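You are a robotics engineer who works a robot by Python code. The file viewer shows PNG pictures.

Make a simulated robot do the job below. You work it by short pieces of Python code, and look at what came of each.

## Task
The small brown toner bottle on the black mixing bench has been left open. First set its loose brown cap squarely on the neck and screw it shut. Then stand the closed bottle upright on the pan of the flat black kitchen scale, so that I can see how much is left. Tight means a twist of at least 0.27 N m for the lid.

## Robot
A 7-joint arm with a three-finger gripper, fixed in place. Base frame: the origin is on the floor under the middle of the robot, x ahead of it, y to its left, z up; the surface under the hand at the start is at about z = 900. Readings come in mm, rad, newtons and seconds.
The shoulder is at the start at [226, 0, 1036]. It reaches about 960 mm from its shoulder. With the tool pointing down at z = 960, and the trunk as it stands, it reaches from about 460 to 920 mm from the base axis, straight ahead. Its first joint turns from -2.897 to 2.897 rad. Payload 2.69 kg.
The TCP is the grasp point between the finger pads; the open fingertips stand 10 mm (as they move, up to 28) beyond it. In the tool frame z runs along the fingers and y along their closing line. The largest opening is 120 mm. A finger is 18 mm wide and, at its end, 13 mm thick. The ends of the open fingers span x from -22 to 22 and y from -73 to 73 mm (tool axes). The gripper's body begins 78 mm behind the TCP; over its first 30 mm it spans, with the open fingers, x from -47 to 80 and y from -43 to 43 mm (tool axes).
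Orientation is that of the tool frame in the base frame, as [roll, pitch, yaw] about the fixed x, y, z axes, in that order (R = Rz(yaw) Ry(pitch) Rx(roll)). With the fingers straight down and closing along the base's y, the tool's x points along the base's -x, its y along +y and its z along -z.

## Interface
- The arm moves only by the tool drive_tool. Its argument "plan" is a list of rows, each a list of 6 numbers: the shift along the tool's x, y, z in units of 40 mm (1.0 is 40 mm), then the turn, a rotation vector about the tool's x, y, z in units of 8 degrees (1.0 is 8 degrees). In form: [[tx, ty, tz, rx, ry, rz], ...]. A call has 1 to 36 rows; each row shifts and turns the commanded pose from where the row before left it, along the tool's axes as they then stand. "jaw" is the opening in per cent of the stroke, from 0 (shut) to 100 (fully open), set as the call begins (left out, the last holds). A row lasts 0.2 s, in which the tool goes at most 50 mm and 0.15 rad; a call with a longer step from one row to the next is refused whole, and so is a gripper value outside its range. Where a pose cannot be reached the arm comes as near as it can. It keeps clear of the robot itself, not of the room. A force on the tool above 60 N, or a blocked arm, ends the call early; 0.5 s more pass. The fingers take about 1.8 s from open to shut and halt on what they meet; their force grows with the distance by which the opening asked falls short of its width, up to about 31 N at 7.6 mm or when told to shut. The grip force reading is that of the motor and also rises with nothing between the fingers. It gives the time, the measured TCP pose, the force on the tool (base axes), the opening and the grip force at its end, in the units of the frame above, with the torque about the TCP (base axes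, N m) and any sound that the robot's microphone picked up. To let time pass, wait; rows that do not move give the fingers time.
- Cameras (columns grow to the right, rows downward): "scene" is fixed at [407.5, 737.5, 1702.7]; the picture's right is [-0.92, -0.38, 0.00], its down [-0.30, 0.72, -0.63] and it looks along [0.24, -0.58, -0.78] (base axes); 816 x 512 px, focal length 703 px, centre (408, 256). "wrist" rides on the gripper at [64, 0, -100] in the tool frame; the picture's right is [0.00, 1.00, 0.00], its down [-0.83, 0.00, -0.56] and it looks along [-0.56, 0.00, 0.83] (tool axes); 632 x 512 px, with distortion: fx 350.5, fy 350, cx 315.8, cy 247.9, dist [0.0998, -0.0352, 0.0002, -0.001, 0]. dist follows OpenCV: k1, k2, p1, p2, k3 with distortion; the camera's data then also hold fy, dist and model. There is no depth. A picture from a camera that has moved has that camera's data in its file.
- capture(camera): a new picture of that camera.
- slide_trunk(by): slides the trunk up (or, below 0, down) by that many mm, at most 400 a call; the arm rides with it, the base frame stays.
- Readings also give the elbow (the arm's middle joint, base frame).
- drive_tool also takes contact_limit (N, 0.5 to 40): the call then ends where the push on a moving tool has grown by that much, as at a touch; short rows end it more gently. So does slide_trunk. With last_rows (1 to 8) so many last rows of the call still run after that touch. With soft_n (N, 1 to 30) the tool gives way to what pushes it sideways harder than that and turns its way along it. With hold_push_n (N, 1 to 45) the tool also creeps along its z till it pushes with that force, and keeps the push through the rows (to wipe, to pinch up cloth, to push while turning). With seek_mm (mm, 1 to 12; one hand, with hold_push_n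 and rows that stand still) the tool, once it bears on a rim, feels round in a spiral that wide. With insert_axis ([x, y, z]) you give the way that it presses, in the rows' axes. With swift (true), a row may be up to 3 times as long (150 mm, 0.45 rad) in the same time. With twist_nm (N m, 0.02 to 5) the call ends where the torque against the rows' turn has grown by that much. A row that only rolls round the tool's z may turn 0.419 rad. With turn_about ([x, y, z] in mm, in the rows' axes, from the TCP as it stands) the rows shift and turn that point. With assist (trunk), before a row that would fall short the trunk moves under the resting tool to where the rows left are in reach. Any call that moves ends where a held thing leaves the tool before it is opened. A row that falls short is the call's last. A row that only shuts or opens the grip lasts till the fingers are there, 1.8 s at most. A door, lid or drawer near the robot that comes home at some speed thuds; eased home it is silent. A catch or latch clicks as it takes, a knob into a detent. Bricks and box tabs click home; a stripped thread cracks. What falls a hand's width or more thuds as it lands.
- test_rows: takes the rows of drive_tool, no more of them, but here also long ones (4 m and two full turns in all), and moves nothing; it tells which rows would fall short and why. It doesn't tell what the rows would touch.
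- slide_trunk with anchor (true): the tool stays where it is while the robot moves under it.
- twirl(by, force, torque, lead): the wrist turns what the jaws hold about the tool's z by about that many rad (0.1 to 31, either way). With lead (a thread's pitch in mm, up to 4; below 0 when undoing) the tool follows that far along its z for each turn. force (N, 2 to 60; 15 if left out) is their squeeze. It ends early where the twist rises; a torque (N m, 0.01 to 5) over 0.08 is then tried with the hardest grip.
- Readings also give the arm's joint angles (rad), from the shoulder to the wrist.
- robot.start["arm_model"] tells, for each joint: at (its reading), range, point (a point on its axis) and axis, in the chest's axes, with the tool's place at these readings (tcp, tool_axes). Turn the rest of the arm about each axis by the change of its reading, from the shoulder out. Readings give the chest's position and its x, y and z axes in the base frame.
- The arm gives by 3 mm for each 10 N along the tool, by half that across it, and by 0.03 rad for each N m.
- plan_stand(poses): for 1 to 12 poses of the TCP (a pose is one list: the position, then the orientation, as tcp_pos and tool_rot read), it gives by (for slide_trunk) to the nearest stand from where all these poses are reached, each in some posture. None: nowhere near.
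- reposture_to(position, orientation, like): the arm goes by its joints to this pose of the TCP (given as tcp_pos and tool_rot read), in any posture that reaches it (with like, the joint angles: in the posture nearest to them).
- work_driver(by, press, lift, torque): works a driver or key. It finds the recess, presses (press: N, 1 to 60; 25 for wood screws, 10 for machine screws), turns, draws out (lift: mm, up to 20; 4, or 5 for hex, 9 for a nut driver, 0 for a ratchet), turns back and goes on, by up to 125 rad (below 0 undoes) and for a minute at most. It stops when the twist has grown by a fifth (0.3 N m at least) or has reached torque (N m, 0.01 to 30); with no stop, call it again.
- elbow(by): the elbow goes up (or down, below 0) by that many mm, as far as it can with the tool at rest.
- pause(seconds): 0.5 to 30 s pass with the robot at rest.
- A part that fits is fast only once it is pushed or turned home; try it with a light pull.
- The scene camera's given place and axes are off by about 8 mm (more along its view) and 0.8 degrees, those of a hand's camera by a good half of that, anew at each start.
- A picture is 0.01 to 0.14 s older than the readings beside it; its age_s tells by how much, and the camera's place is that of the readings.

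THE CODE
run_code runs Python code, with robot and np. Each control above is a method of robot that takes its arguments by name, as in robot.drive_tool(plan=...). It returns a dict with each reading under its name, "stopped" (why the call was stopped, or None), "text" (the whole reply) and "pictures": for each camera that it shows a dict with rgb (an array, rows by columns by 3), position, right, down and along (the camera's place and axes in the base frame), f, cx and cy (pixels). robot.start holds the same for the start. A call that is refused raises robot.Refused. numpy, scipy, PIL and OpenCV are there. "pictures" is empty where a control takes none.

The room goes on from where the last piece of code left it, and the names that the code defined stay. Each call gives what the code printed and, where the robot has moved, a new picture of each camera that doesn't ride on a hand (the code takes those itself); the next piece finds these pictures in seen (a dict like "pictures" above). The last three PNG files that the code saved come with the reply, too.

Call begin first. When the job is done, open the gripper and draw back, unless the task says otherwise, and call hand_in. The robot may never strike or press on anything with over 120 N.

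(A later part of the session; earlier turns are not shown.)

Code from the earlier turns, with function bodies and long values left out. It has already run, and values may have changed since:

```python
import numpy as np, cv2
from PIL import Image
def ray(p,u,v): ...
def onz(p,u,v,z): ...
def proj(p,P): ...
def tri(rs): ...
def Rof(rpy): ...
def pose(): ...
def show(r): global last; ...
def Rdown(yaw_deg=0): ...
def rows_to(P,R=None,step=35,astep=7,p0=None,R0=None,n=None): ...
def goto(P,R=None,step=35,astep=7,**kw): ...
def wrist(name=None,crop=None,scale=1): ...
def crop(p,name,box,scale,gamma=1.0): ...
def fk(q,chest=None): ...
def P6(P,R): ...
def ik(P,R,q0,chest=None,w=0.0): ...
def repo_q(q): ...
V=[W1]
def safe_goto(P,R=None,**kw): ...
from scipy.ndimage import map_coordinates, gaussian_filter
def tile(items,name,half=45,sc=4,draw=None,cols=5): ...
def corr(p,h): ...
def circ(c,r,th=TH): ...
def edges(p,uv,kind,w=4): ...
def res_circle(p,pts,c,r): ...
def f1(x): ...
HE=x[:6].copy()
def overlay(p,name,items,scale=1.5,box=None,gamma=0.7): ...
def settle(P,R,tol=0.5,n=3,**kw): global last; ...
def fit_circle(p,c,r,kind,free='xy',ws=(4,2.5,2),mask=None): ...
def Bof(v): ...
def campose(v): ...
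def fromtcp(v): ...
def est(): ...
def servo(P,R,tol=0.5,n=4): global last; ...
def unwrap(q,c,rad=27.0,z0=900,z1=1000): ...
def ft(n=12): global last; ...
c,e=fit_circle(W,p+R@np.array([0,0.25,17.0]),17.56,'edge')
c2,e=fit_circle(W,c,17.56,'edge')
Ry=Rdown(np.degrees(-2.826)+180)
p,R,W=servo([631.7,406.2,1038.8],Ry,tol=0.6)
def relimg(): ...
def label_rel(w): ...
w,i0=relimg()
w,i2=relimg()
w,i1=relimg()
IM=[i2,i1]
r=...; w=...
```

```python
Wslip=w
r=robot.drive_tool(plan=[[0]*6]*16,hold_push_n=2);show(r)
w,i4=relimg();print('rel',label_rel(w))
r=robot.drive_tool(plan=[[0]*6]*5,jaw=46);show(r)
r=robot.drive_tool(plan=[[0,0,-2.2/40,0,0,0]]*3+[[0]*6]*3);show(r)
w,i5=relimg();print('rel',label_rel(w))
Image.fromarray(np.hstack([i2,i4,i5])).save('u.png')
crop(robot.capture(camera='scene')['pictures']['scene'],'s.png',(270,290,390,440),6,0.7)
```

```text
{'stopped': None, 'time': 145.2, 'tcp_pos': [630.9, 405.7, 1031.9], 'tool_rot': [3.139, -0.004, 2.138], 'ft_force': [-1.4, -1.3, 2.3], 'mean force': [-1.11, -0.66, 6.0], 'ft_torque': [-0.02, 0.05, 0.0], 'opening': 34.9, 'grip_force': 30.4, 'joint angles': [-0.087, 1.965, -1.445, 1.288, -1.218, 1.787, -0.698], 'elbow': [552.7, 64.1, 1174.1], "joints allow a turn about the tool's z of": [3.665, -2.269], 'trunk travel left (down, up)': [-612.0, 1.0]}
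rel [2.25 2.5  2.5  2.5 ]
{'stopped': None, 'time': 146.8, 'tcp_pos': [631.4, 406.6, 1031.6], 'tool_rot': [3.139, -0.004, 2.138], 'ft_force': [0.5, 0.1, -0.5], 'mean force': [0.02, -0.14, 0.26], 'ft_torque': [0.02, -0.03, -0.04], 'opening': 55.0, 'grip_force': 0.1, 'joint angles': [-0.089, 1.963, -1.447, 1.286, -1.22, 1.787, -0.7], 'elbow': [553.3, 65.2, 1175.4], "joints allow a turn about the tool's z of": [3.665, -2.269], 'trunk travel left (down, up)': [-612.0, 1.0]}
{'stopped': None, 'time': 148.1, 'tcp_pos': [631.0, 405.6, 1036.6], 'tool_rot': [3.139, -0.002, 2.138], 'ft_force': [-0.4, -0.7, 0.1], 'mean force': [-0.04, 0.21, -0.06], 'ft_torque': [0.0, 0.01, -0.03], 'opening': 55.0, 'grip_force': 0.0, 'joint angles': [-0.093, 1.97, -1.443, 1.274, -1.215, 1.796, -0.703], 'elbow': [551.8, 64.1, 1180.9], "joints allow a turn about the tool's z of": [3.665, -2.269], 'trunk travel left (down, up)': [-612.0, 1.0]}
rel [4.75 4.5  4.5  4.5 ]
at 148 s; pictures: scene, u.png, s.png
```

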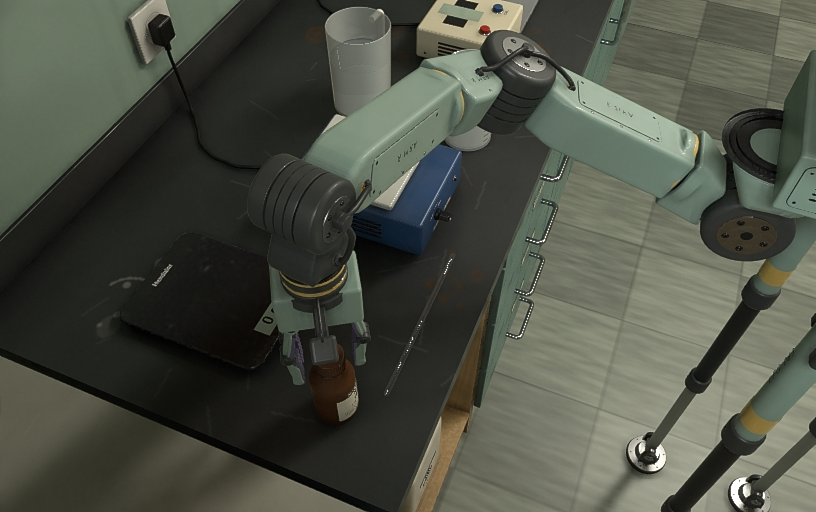

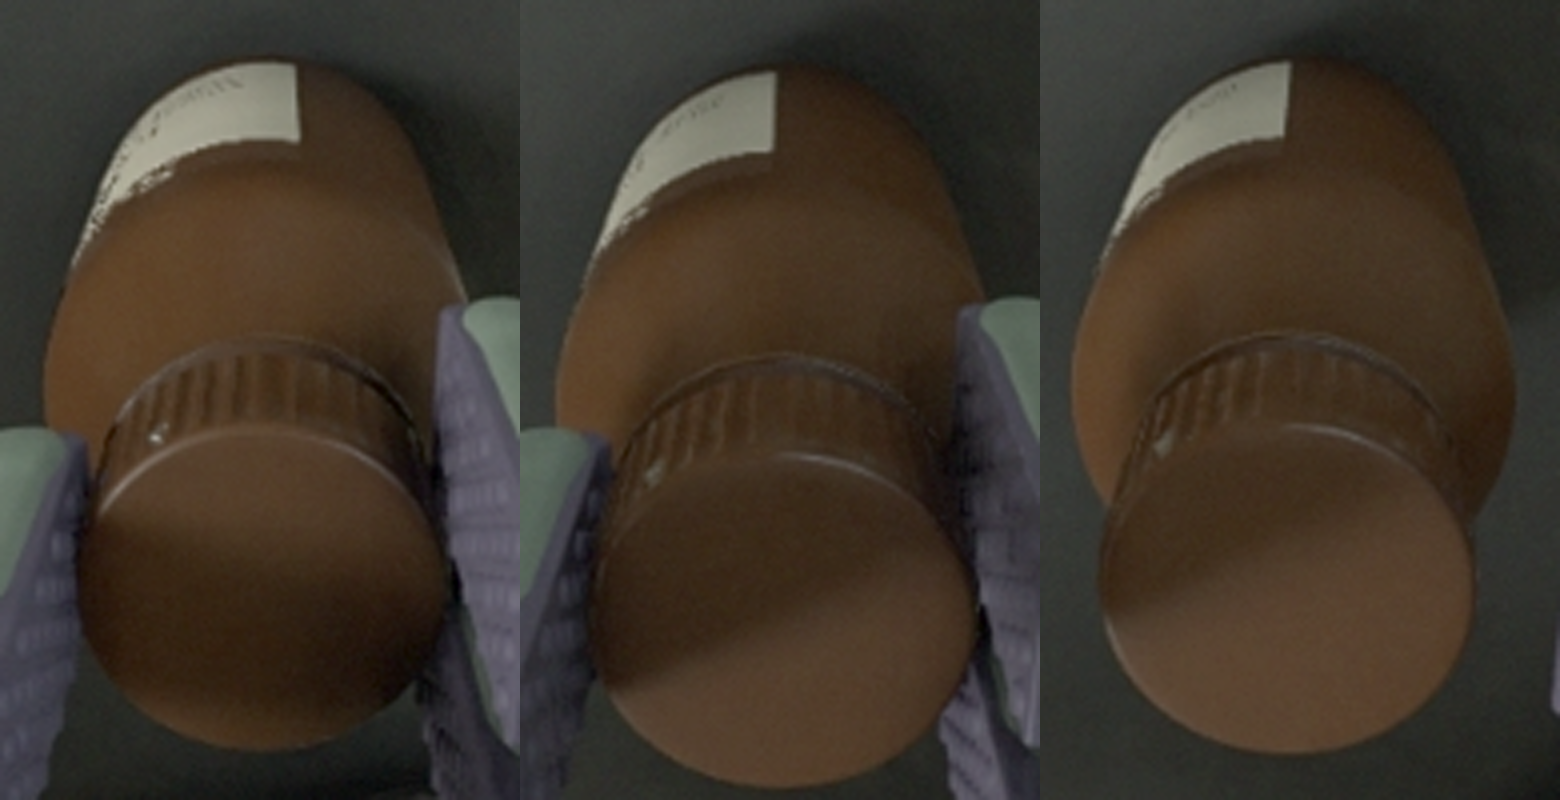

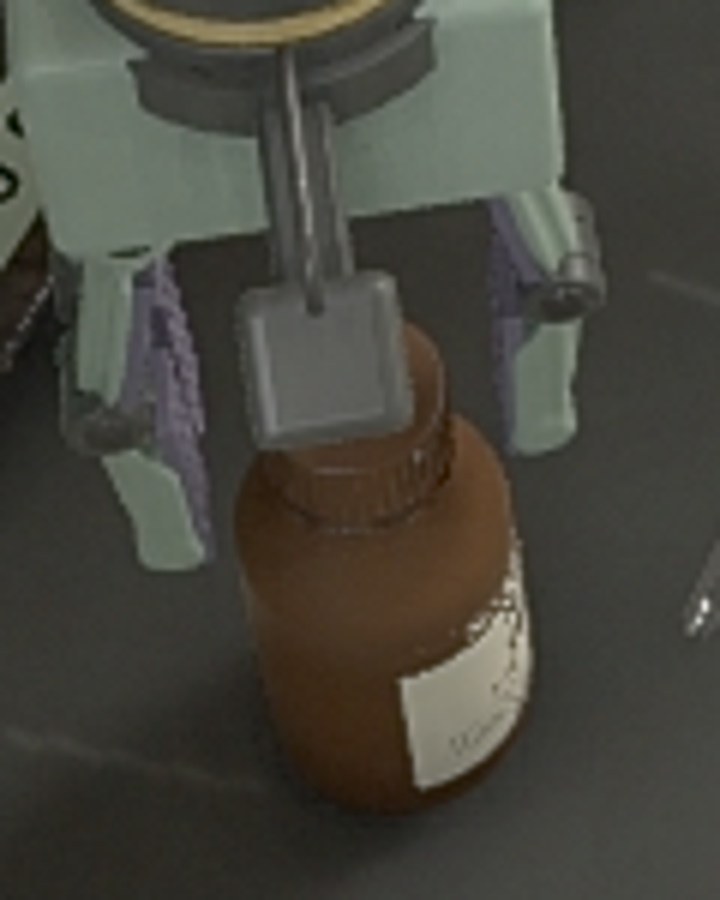

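```python
p,R,W=est();c,e=fit_circle(W,[631,406,1021.7],17.56,'edge');print(c,e)
r=safe_goto([c[0],c[1],1066],R,step=10)
cs=[c];Ws=[W]
for yaw in (-20,20):
    r=safe_goto([c[0],c[1],1066],Rdown(yaw));last=robot.pause(seconds=0.5)
    p,R,W=est();c1,e=fit_circle(W,c,17.56,'edge');print(c1,e);cs.append(c1);Ws.append(W)
r=safe_goto([c[0],c[1],1066],Rdown(-50))
r=robot.drive_tool(plan=[[0]*6]*6,jaw=19);show(r)
p,R,W=est()
overlay(W,'w.png',[(circ(np.mean(cs,0),17.56),(0,255,0))],scale=4,box=(200,40,440,280))
```

```text
[ 630.28  405.61 1021.7 ] 0.4771196568663476
{'stopped': None, 'time': 149.2, 'tcp_pos': [629.7, 406.3, 1066.7], 'tool_rot': [3.139, -0.002, 2.14], 'ft_force': [-0.6, -0.7, 0.6], 'ft_torque': [0.0, -0.01, 0.03], 'opening': 55.0, 'grip_force': 0.0, 'joint angles': [-0.113, 2.009, -1.424, 1.215, -1.196, 1.843, -0.726], 'elbow': [544.8, 69.8, 1192.1], "joints allow a turn about the tool's z of": [3.665, -2.269], 'trunk travel left (down, up)': [-612.0, 1.0]}
{'stopped': None, 'time': 150.7, 'tcp_pos': [631.2, 405.9, 1065.6], 'tool_rot': [-3.135, -0.008, 2.787], 'ft_force': [0.7, 0.4, -0.5], 'ft_torque': [-0.02, -0.05, -0.02], 'opening': 55.0, 'grip_force': 0.0, 'joint angles': [-0.127, 1.965, -1.372, 1.203, -1.25, 1.888, -1.365], 'elbow': [549.6, 75.8, 1180.9], "joints allow a turn about the tool's z of": [4.363, -1.571], 'trunk travel left (down, up)': [-612.0, 1.0]}
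[ 630.93  405.37 1021.7 ] 0.39639809615488
{'stopped': None, 'time': 152.7, 'tcp_pos': [630.8, 405.5, 1065.8], 'tool_rot': [-3.136, 0.0, -2.782], 'ft_force': [0.5, 0.0, 0.0], 'ft_torque': [-0.02, 0.02, 0.02], 'opening': 55.0, 'grip_force': 0.1, 'joint angles': [-0.134, 1.932, -1.321, 1.213, -1.306, 1.923, -2.061], 'elbow': [552.1, 77.4, 1170.5], "joints allow a turn about the tool's z of": [5.061, -0.873], 'trunk travel left (down, up)': [-612.0, 1.0]}
[ 629.68  405.73 1021.7 ] 0.23169915543360262
{'stopped': None, 'time': 155.9, 'tcp_pos': [629.1, 405.4, 1066.2], 'tool_rot': [3.141, -0.005, 2.268], 'ft_force': [0.6, -0.3, 0.9], 'ft_torque': [-0.01, -0.03, -0.01], 'opening': 55.0, 'grip_force': 0.1, 'joint angles': [-0.113, 1.997, -1.41, 1.222, -1.208, 1.85, -0.848], 'elbow': [543.6, 72.6, 1186.3], "joints allow a turn about the tool's z of": [3.84, -2.094], 'trunk travel left (down, up)': [-612.0, 1.0]}
{'stopped': None, 'time': 157.6, 'tcp_pos': [629.1, 405.5, 1066.2], 'tool_rot': [3.141, -0.005, 2.268], 'ft_force': [-0.8, 0.9, 0.7], 'mean force': [-0.15, -0.19, -0.1], 'ft_torque': [-0.02, -0.01, -0.03], 'opening': 22.3, 'grip_force': 0.0, 'joint angles': [-0.113, 1.997, -1.41, 1.222, -1.208, 1.85, -0.848], 'elbow': [543.6, 72.6, 1186.3], "joints allow a turn about the tool's z of": [3.84, -2.094], 'trunk travel left (down, up)': [-612.0, 1.0]}
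at 158 s; pictures: scene, w.png
```

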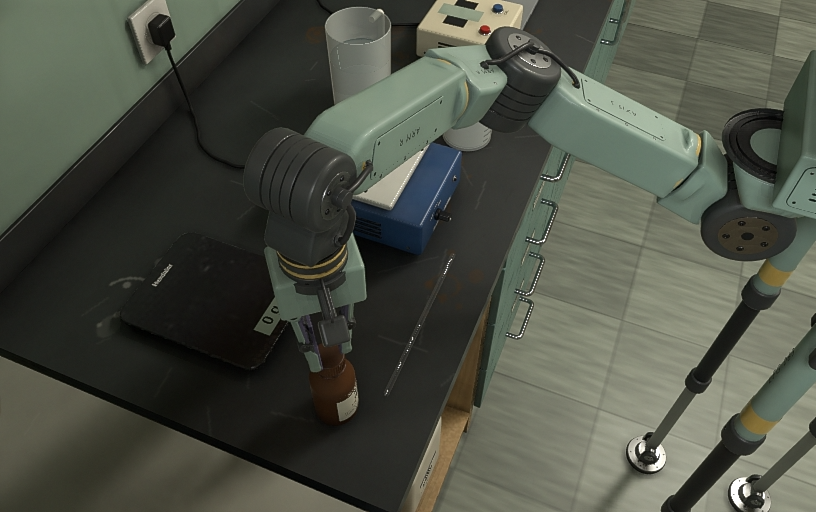

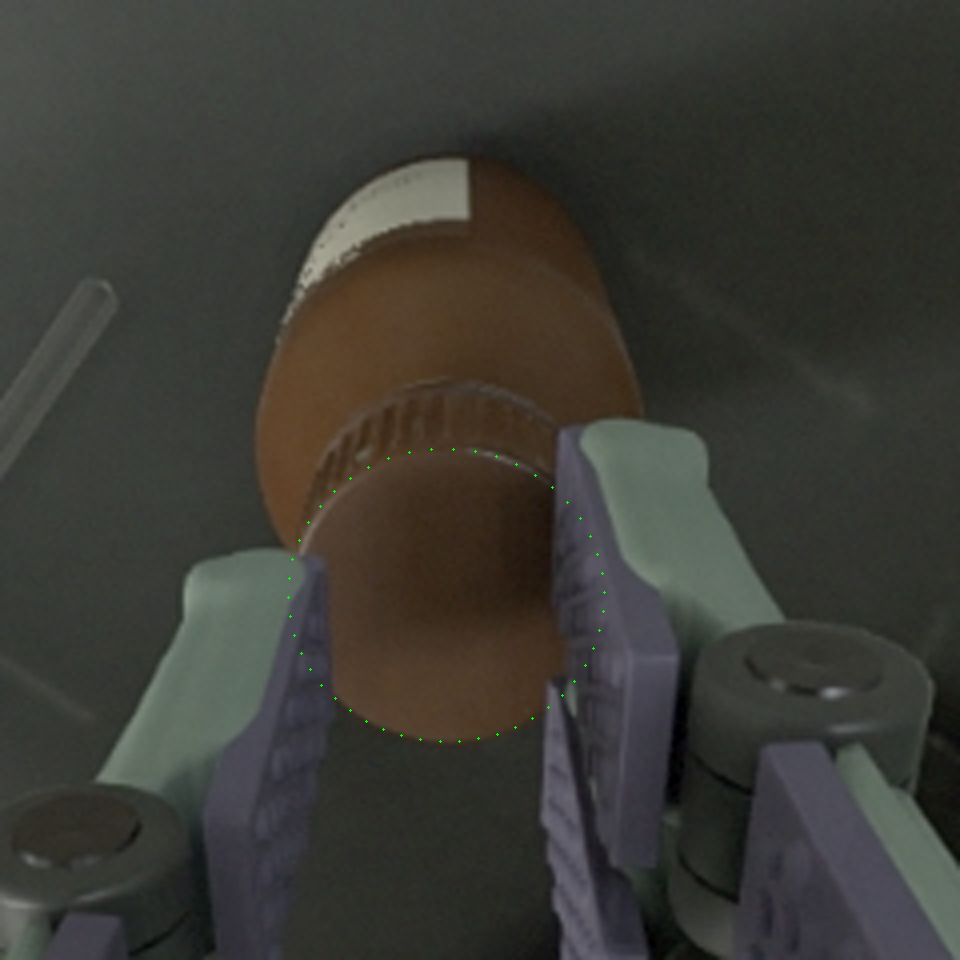

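```python
C=np.array([630.3,405.6,1021.7])
def capunwrap(q,c,sc=1):
    # cap side (top strip) and label (lower strip), azimuth about the camera's side
    qq=corr(q,HE);a0=np.degrees(np.arctan2(*(qq['position'][:2]-c[:2])[::-1]))
    az=np.radians(a0+np.arange(-70,70,0.125));out=[]
    for rad,zs in ((17.6,np.arange(c[2]+1,c[2]-17,-0.15)),(27,np.arange(965,905,-0.6))):
        A,Z=np.meshgrid(az,zs)
        P=np.stack([c[0]+rad*np.cos(A),c[1]+rad*np.sin(A),Z],-1).reshape(-1,3)
        uv=proj(qq,P).reshape(A.shape+(2,)).astype(np.float32)
        im=cv2.remap(q['rgb'],uv[...,0],uv[...,1],cv2.INTER_CUBIC).astype(float)
        out.append((255*np.clip(im/(110. if rad<20 else 200),0,1)**0.8).astype(np.uint8))
    im=np.ascontiguousarray(np.vstack(out))
    for a in range(-60,61,10):
        x=int((a+70)*8);cv2.line(im,(x,115),(x,125),(0,255,0));cv2.putText(im,str(a),(x+2,135),0,0.4,(0,255,0))
    return im
p,R,W=servo([C[0],C[1],1058],Rdown(-50),tol=0.6)
r=robot.drive_tool(plan=[[0,0,0.6/40,0,0,0]]*25,contact_limit=4);show(r)
p,R,W=est();print(p)
CU=[capunwrap(W,C)]
if r['stopped']:
    r=robot.drive_tool(plan=[[0]*6]*12,hold_push_n=20);show(r)
    r=robot.drive_tool(plan=[[0,0,0,0,0,0.2]]*6,hold_push_n=20,twist_nm=0.4);show(r)
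    p,R,W=est();print(p);c,e=fit_circle(W,C,17.56,'edge');print(c,e);CU.append(capunwrap(W,c))
overlay(W,'w.png',[(circ(C,17.56),(0,255,0))],scale=4,box=(200,40,440,280))
Image.fromarray(np.vstack(CU)).save('u.png')
```

```text
err [ 1.22 -0.27 -7.64] [ 0.82 -4.52  0.33]
  err [-0.32  0.83 -0.07] [-1.12  4.26 -0.19]
  err [ 0.47  0.06 -0.48] [ 0.95 -2.95  1.01]
{'stopped': "stopped in row 10: the force on the tool changed by as much as was asked; the commanded pose now lies on the row's line, as far along as the tool got", 'time': 162.0, 'tcp_pos': [630.2, 405.3, 1055.4], 'tool_rot': [3.14, -0.003, 2.27], 'ft_force': [-0.5, -0.1, 0.9], 'ft_torque': [0.03, -0.03, 0.02], 'opening': 22.3, 'grip_force': 0.1, 'joint angles': [-0.105, 1.983, -1.417, 1.241, -1.215, 1.833, -0.843], 'elbow': [547.3, 70.4, 1185.2], "joints allow a turn about the tool's z of": [3.84, -2.094], 'trunk travel left (down, up)': [-612.0, 1.0], 'stopped in row 10': "the force on the tool changed by as much as was asked; the commanded pose now lies on the row's line, as far along as the tool got"}
[ 630.25  406.08 1054.82]
{'stopped': None, 'time': 164.5, 'tcp_pos': [629.9, 405.1, 1055.0], 'tool_rot': [3.131, -0.003, 2.271], 'ft_force': [0.8, -0.1, 19.8], 'mean force': [1.03, -0.13, 18.19], 'ft_torque': [-0.09, -0.02, 0.0], 'opening': 22.3, 'grip_force': 0.6, 'joint angles': [-0.103, 1.981, -1.417, 1.248, -1.22, 1.826, -0.841], 'elbow': [548.2, 68.4, 1185.9], "joints allow a turn about the tool's z of": [3.84, -2.094], 'trunk travel left (down, up)': [-612.0, 1.0]}
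{'stopped': None, 'time': 166.0, 'tcp_pos': [629.2, 407.2, 1054.2], 'tool_rot': [3.136, -0.007, 2.111], 'ft_force': [-0.3, -1.6, 20.2], 'ft_torque': [-0.07, 0.03, 0.13], 'opening': 22.3, 'grip_force': 0.1, 'joint angles': [-0.101, 1.99, -1.429, 1.248, -1.204, 1.817, -0.684], 'elbow': [547.8, 68.4, 1184.7], "joints allow a turn about the tool's z of": [3.665, -2.269], 'trunk travel left (down, up)': [-612.0, 1.0]}
[ 629.02  406.52 1054.02]
[ 629.04  406.8  1021.7 ] 0.9155261360458576
at 166 s; pictures: scene, w.png, u.png
```

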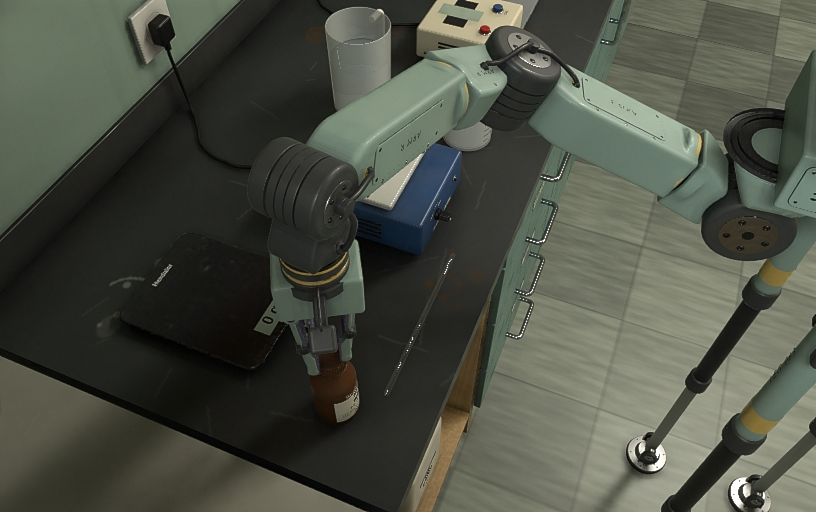

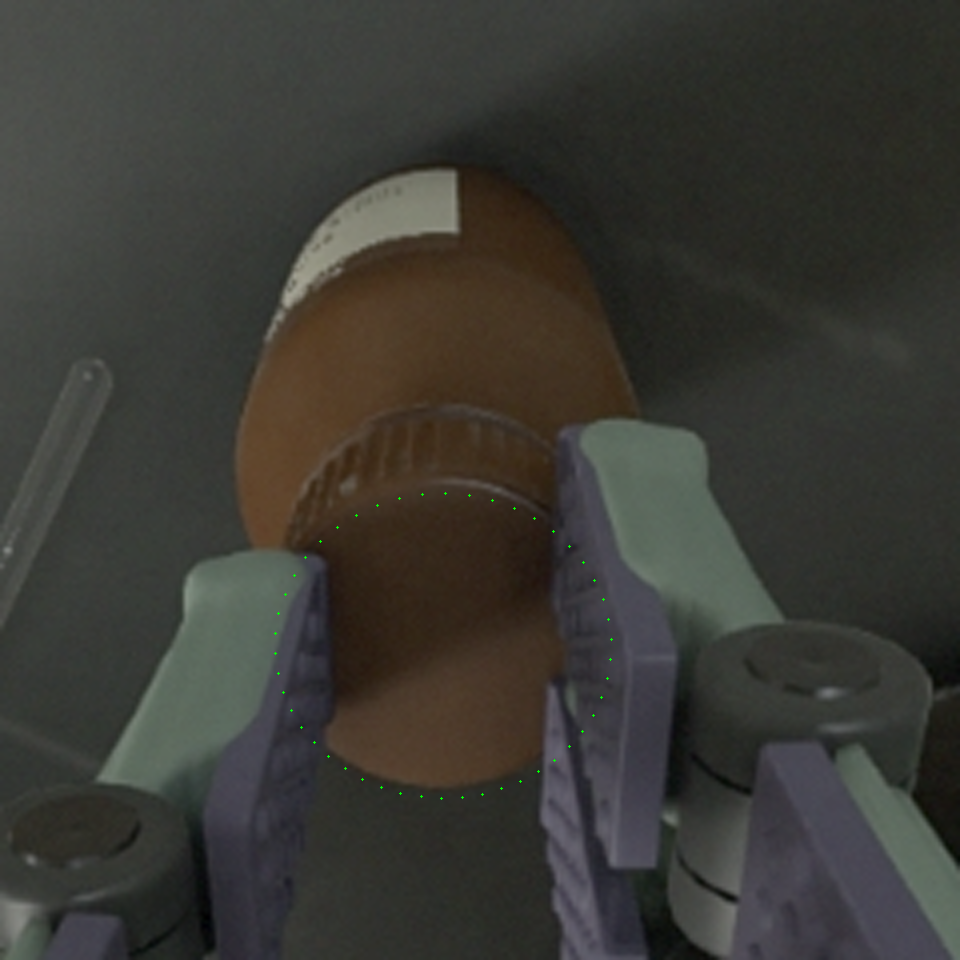

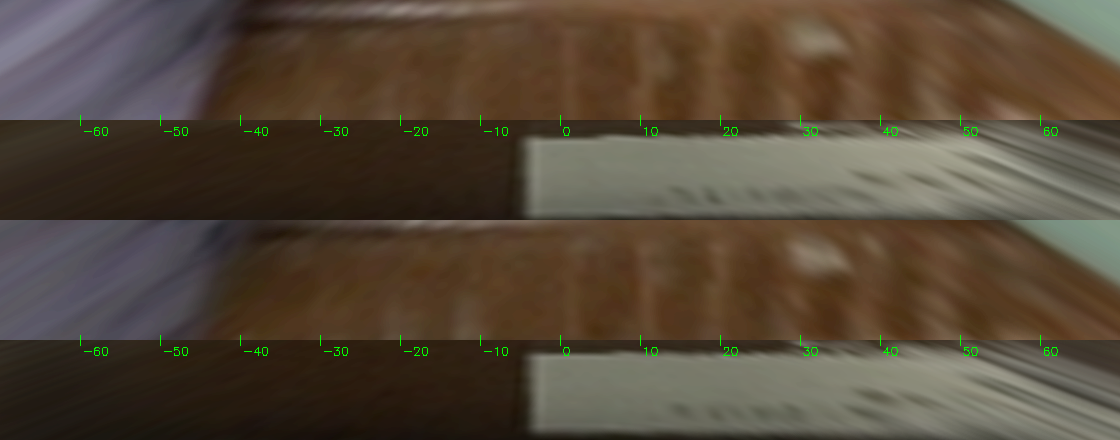

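```python
def snap():
    p,R,W=est()
    c=p+R@np.array([0.3,0.1,32.5]);c,e=fit_circle(W,c,17.56,'edge',ws=(3,2))
    print('   cap in tool',R.T@(c-p),'label',label_rel(W));CU.append(capunwrap(W,c));return W
r=robot.drive_tool(plan=[[0]*6]*14,hold_push_n=45);show(r);W=snap()
Ts=[]
if not r['stopped'] and abs(r['opening']-22.3)<1.5:
    for k in range(4):
        r=robot.drive_tool(plan=[[0,0,0,0,0,0.2]]*6,hold_push_n=45,twist_nm=0.42);last=r
        print(r['stopped'],r['tcp_pos'],r['ft_force'],r['ft_torque'],r['opening'],[ (k,r[k]) for k in r if 'sound' in k or 'heard' in k]);Ts.append(r['ft_torque'][2])
        W=snap()
        if r['stopped'] or abs(r['opening']-22.3)>1.5 or r['tcp_pos'][2]<1051:break
overlay(W,'w.png',[],scale=4,box=(200,40,440,280))
Image.fromarray(np.vstack(CU[1:])).save('u.png')
```

```text
{'stopped': None, 'time': 169.4, 'tcp_pos': [628.7, 404.8, 1055.1], 'tool_rot': [3.124, -0.004, 2.101], 'ft_force': [1.4, -0.3, 44.4], 'mean force': [1.29, -0.75, 42.33], 'ft_torque': [-0.1, -0.1, 0.06], 'opening': 23.5, 'grip_force': 3.8, 'joint angles': [-0.096, 1.99, -1.431, 1.26, -1.211, 1.806, -0.67], 'elbow': [547.0, 65.9, 1187.6], "joints allow a turn about the tool's z of": [3.665, -2.269], 'trunk travel left (down, up)': [-612.0, 1.0]}
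   cap in tool [-0.27  0.45 32.5 ] label [28.75 -3.75 -3.5  -3.  ]
None [628.4, 404.7, 1055.2] [1.1, -1.0, 43.9] [-0.11, -0.1, 0.34] 23.5 []
   cap in tool [-0.16  0.14 32.5 ] label [28.75 -3.5  -3.25 -2.75]
None [628.4, 404.8, 1055.2] [0.6, 0.2, 44.1] [-0.11, -0.03, 0.33] 23.5 []
   cap in tool [-0.21 -0.02 32.49] label [41.   -3.25 -2.75 -2.5 ]
None [628.8, 404.6, 1055.2] [0.9, 0.7, 45.2] [-0.14, -0.08, 0.36] 23.3 []
   cap in tool [-0.33  0.55 32.5 ] label [41.75 -2.75 -2.75 -2.5 ]
None [628.5, 404.9, 1055.2] [1.7, -1.4, 44.6] [-0.17, -0.1, 0.28] 23.3 []
   cap in tool [-0.28  0.19 32.5 ] label [41.25 -2.75 -2.5  -2.25]
at 178 s; pictures: scene, w.png, u.png
```

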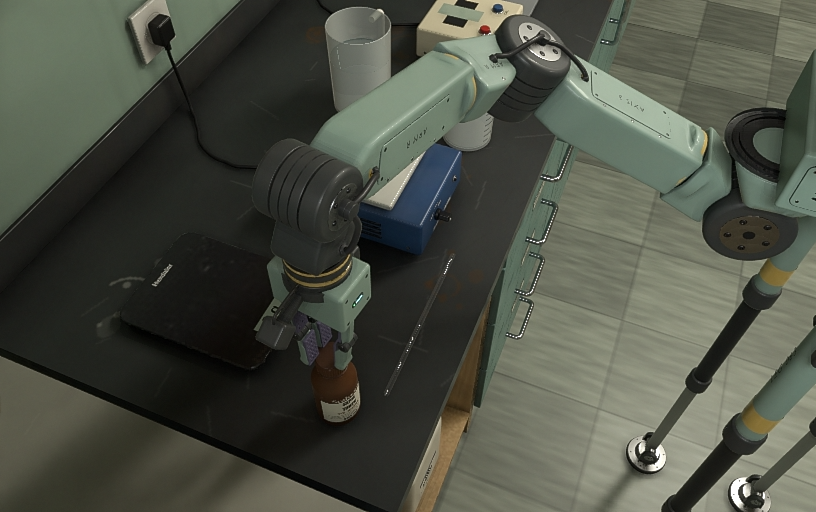

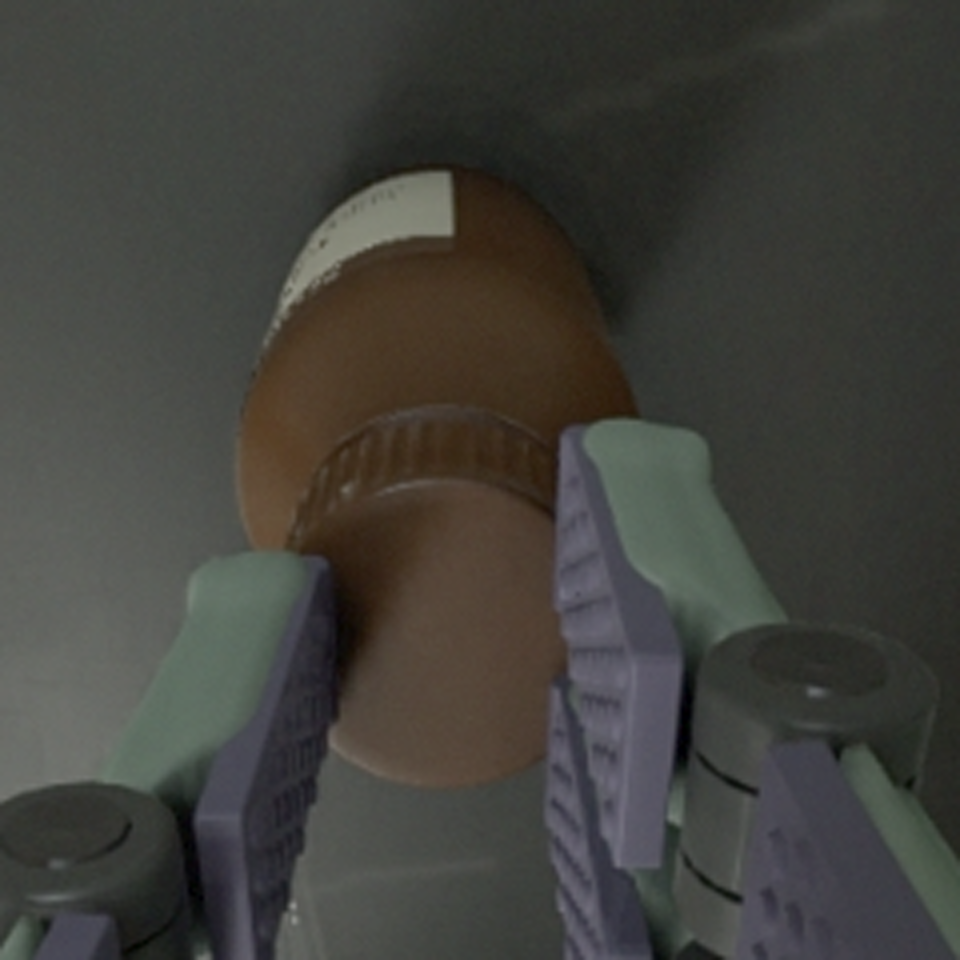

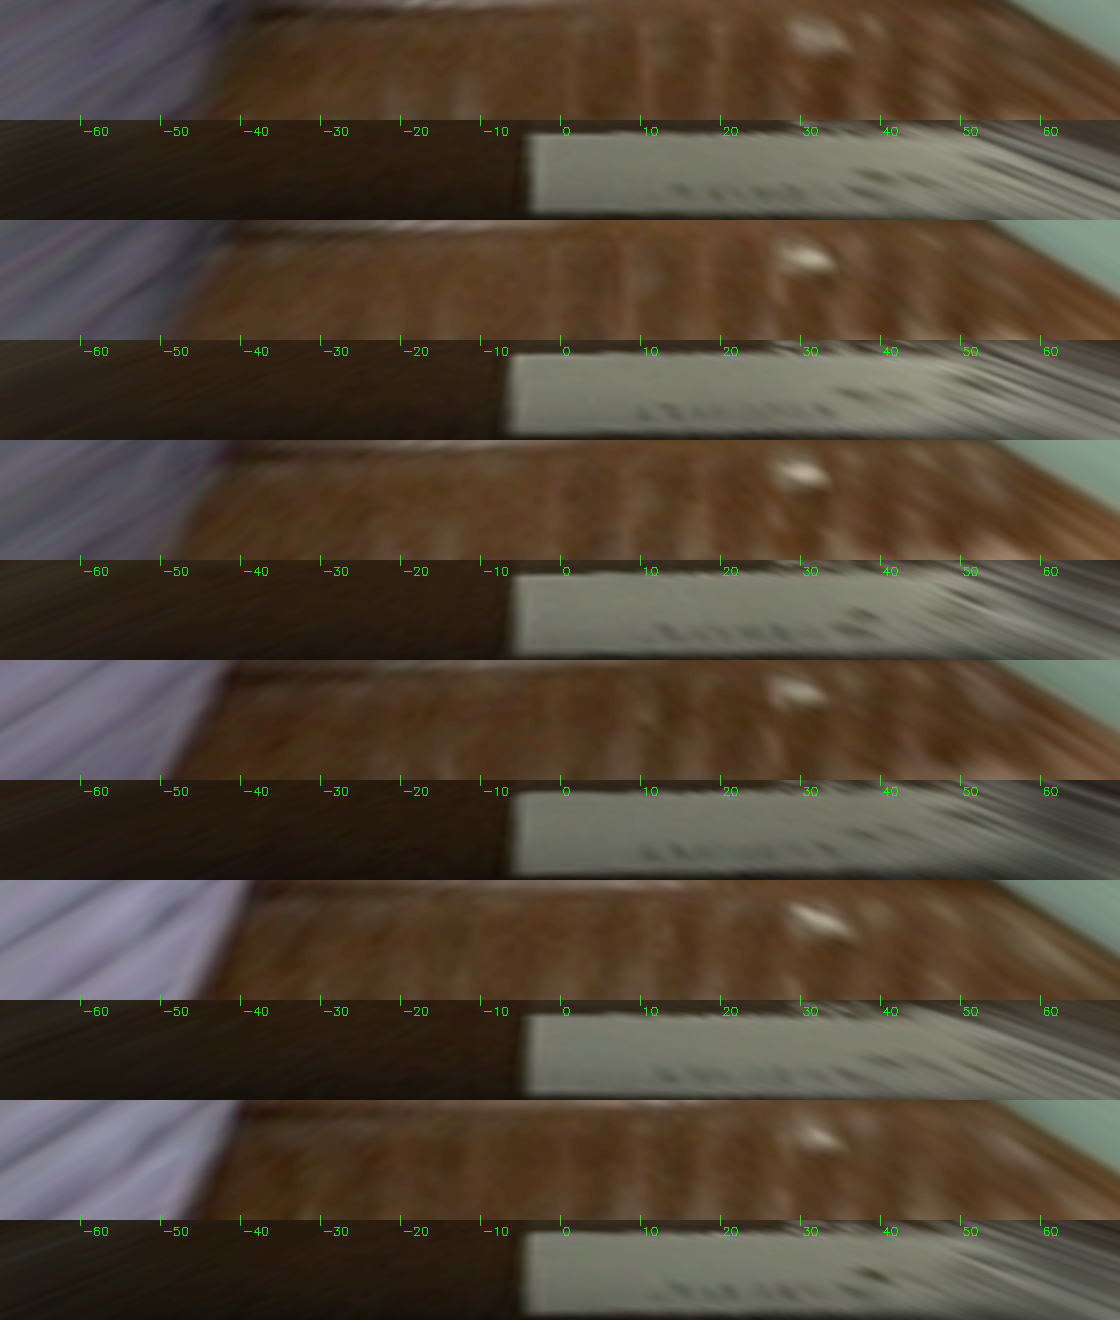

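```python
for k in range(6):
    r=robot.drive_tool(plan=[[0,0,0.4/40,0,0,0]]*2+[[0]*6]*3);last=r
    print(r['stopped'],r['tcp_pos'],r['mean force'],r['opening'])
    if r['stopped'] or r['mean force'][2]>50.5 or r['opening']>25.5:break
CU=CU[-1:]
if not r['stopped'] and r['opening']<25.5:
    for k in range(4):
        r=robot.drive_tool(plan=[[0,0,0,0,0,0.2]]*5,twist_nm=0.45);last=r
        print(r['stopped'],r['tcp_pos'],r['ft_force'],r['ft_torque'],r['opening'],[ (k,r[k]) for k in r if 'sound' in k or 'heard' in k])
        W=snap()
        if r['stopped'] or r['opening']>25.5 or r['tcp_pos'][2]<1051:break
overlay(W,'w.png',[],scale=4,box=(200,40,440,280))
Image.fromarray(np.vstack(CU)).save('u.png')
```

```text
None [628.3, 404.7, 1055.2] [1.69, -0.77, 46.59] 23.6
None [628.4, 404.8, 1055.1] [1.0, -1.47, 48.43] 23.6
None [628.4, 404.6, 1055.1] [0.87, 0.35, 50.57] 23.6
None [628.6, 404.8, 1055.2] [1.1, -1.3, 50.4] [-0.26, -0.15, 0.36] 23.2 []
   cap in tool [-0.38  0.38 32.49] label [30.   -2.   -1.75 -1.75]
None [628.5, 404.5, 1055.2] [3.2, -0.5, 50.2] [-0.31, -0.21, 0.39] 23.2 []
   cap in tool [-0.37  0.41 32.49] label [36.5  -2.   -1.75 -1.75]
None [628.4, 404.7, 1055.2] [-0.4, -2.1, 51.9] [-0.29, -0.04, 0.36] 23.8 []
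   cap in tool [-0.42  0.35 32.49] label [-1.75 -1.5  -1.25 -1.25]
None [628.4, 404.5, 1055.2] [1.8, -1.7, 50.3] [-0.3, -0.1, 0.36] 23.2 []
   cap in tool [-0.32  0.98 32.5 ] label [44.   -1.75 -1.5  -1.5 ]
at 189 s; pictures: scene, w.png, u.png
```

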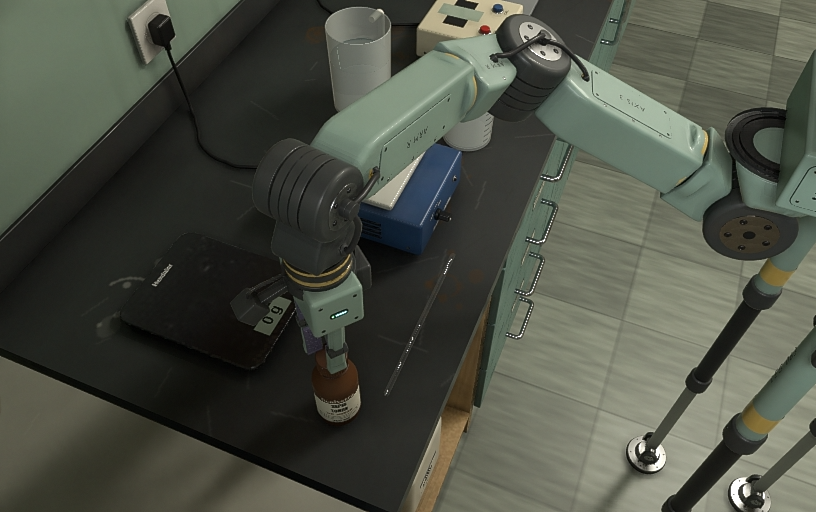

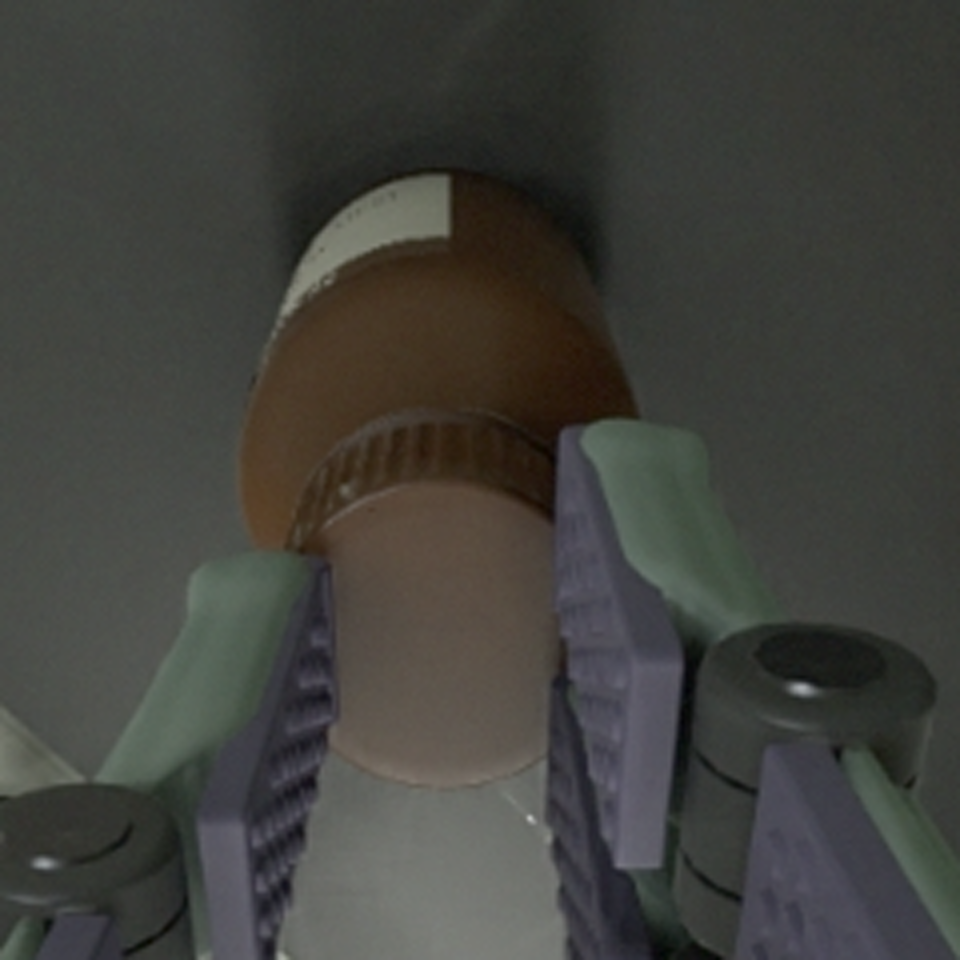

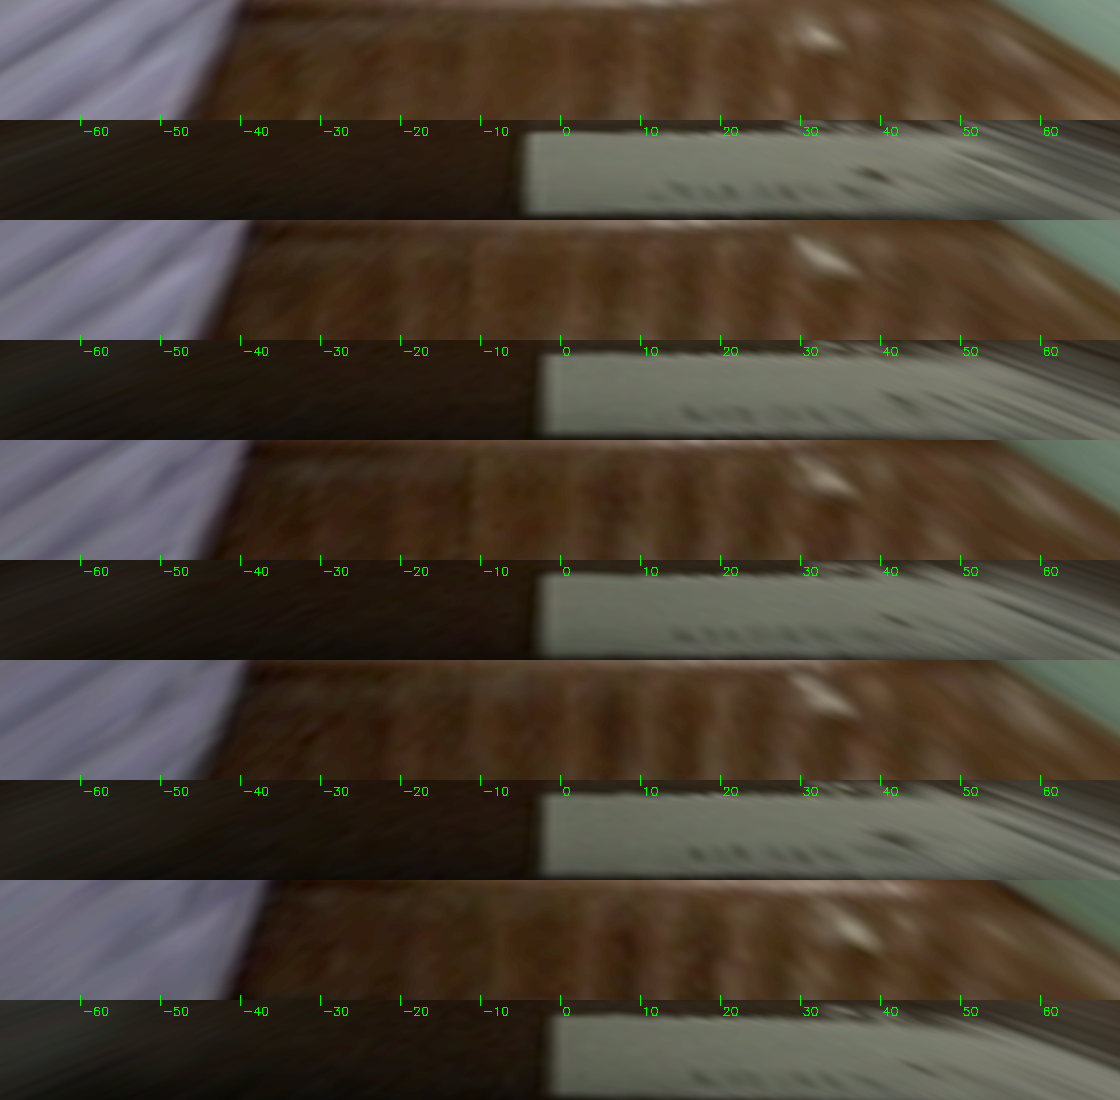

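```python
r=robot.drive_tool(plan=[[0]*6]*18,hold_push_n=2);show(r)
r=robot.drive_tool(plan=[[0,0,-1.5/40,0,0,0]]*8+[[0,0,-10/40,0,0,0]]*4);show(r)
r=robot.drive_tool(plan=[[0]*6]*6,jaw=80);last=r
r=safe_goto([690,400,1105],Rdown(-180));last=robot.pause(seconds=0.5)
p,R,Wa=est()
cb,e=fit_circle(Wa,[629.5,405.5,1022],17.56,'edge');print('cap',cb,e)
it=[(circ(cb,17.56),(0,255,0))]+[(circ([cb[0],cb[1],z],27),col) for z,col in((900,(255,0,0)),(975,(0,255,255)))]
overlay(Wa,'w.png',it,scale=4,box=(190,80,430,320))
# scale corners
crop(V[0],'a.png',(260,215,440,380),5,0.55);crop(V[10],'b.png',(175,235,380,410),5,0.55)
```

```text
{'stopped': 'stopped in row 14: the held thing left the tool; the commanded pose is now the measured one', 'time': 192.4, 'tcp_pos': [630.8, 406.7, 1055.3], 'tool_rot': [-3.139, -0.001, 0.873], 'ft_force': [-0.4, 0.2, 0.3], 'mean force': [-0.78, -0.6, 8.51], 'ft_torque': [-0.03, 0.02, 0.01], 'opening': 22.1, 'grip_force': 0.0, 'joint angles': [-0.099, 2.042, -1.499, 1.237, -1.138, 1.78, 0.529], 'elbow': [541.8, 69.9, 1200.3], "joints allow a turn about the tool's z of": [2.443, -3.491], 'trunk travel left (down, up)': [-612.0, 1.0], 'stopped in row 14': 'the held thing left the tool; the commanded pose is now the measured one'}
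{'stopped': None, 'time': 195.5, 'tcp_pos': [631.5, 406.7, 1107.4], 'tool_rot': [-3.139, -0.003, 0.873], 'ft_force': [-0.5, 0.2, -0.2], 'ft_torque': [0.02, -0.01, 0.03], 'opening': 22.1, 'grip_force': 0.1, 'joint angles': [-0.154, 2.103, -1.48, 1.1, -1.117, 1.873, 0.476], 'elbow': [526.2, 81.4, 1221.1], "joints allow a turn about the tool's z of": [2.443, -3.491], 'trunk travel left (down, up)': [-612.0, 1.0]}
{'stopped': None, 'time': 200.0, 'tcp_pos': [691.4, 400.4, 1104.5], 'tool_rot': [3.139, 0.003, 0.0], 'ft_force': [0.0, 0.9, 0.1], 'ft_torque': [0.0, -0.06, 0.0], 'opening': 96.0, 'grip_force': 0.1, 'joint angles': [-0.237, 2.108, -1.635, 0.841, -1.114, 1.88, 1.133], 'elbow': [519.2, 105.8, 1215.6], "joints allow a turn about the tool's z of": [1.745, -4.189], 'trunk travel left (down, up)': [-612.0, 1.0]}
cap [ 628.54  405.46 1022.  ] 0.11042814282867142
at 200 s; pictures: scene, w.png, a.png, b.png
```

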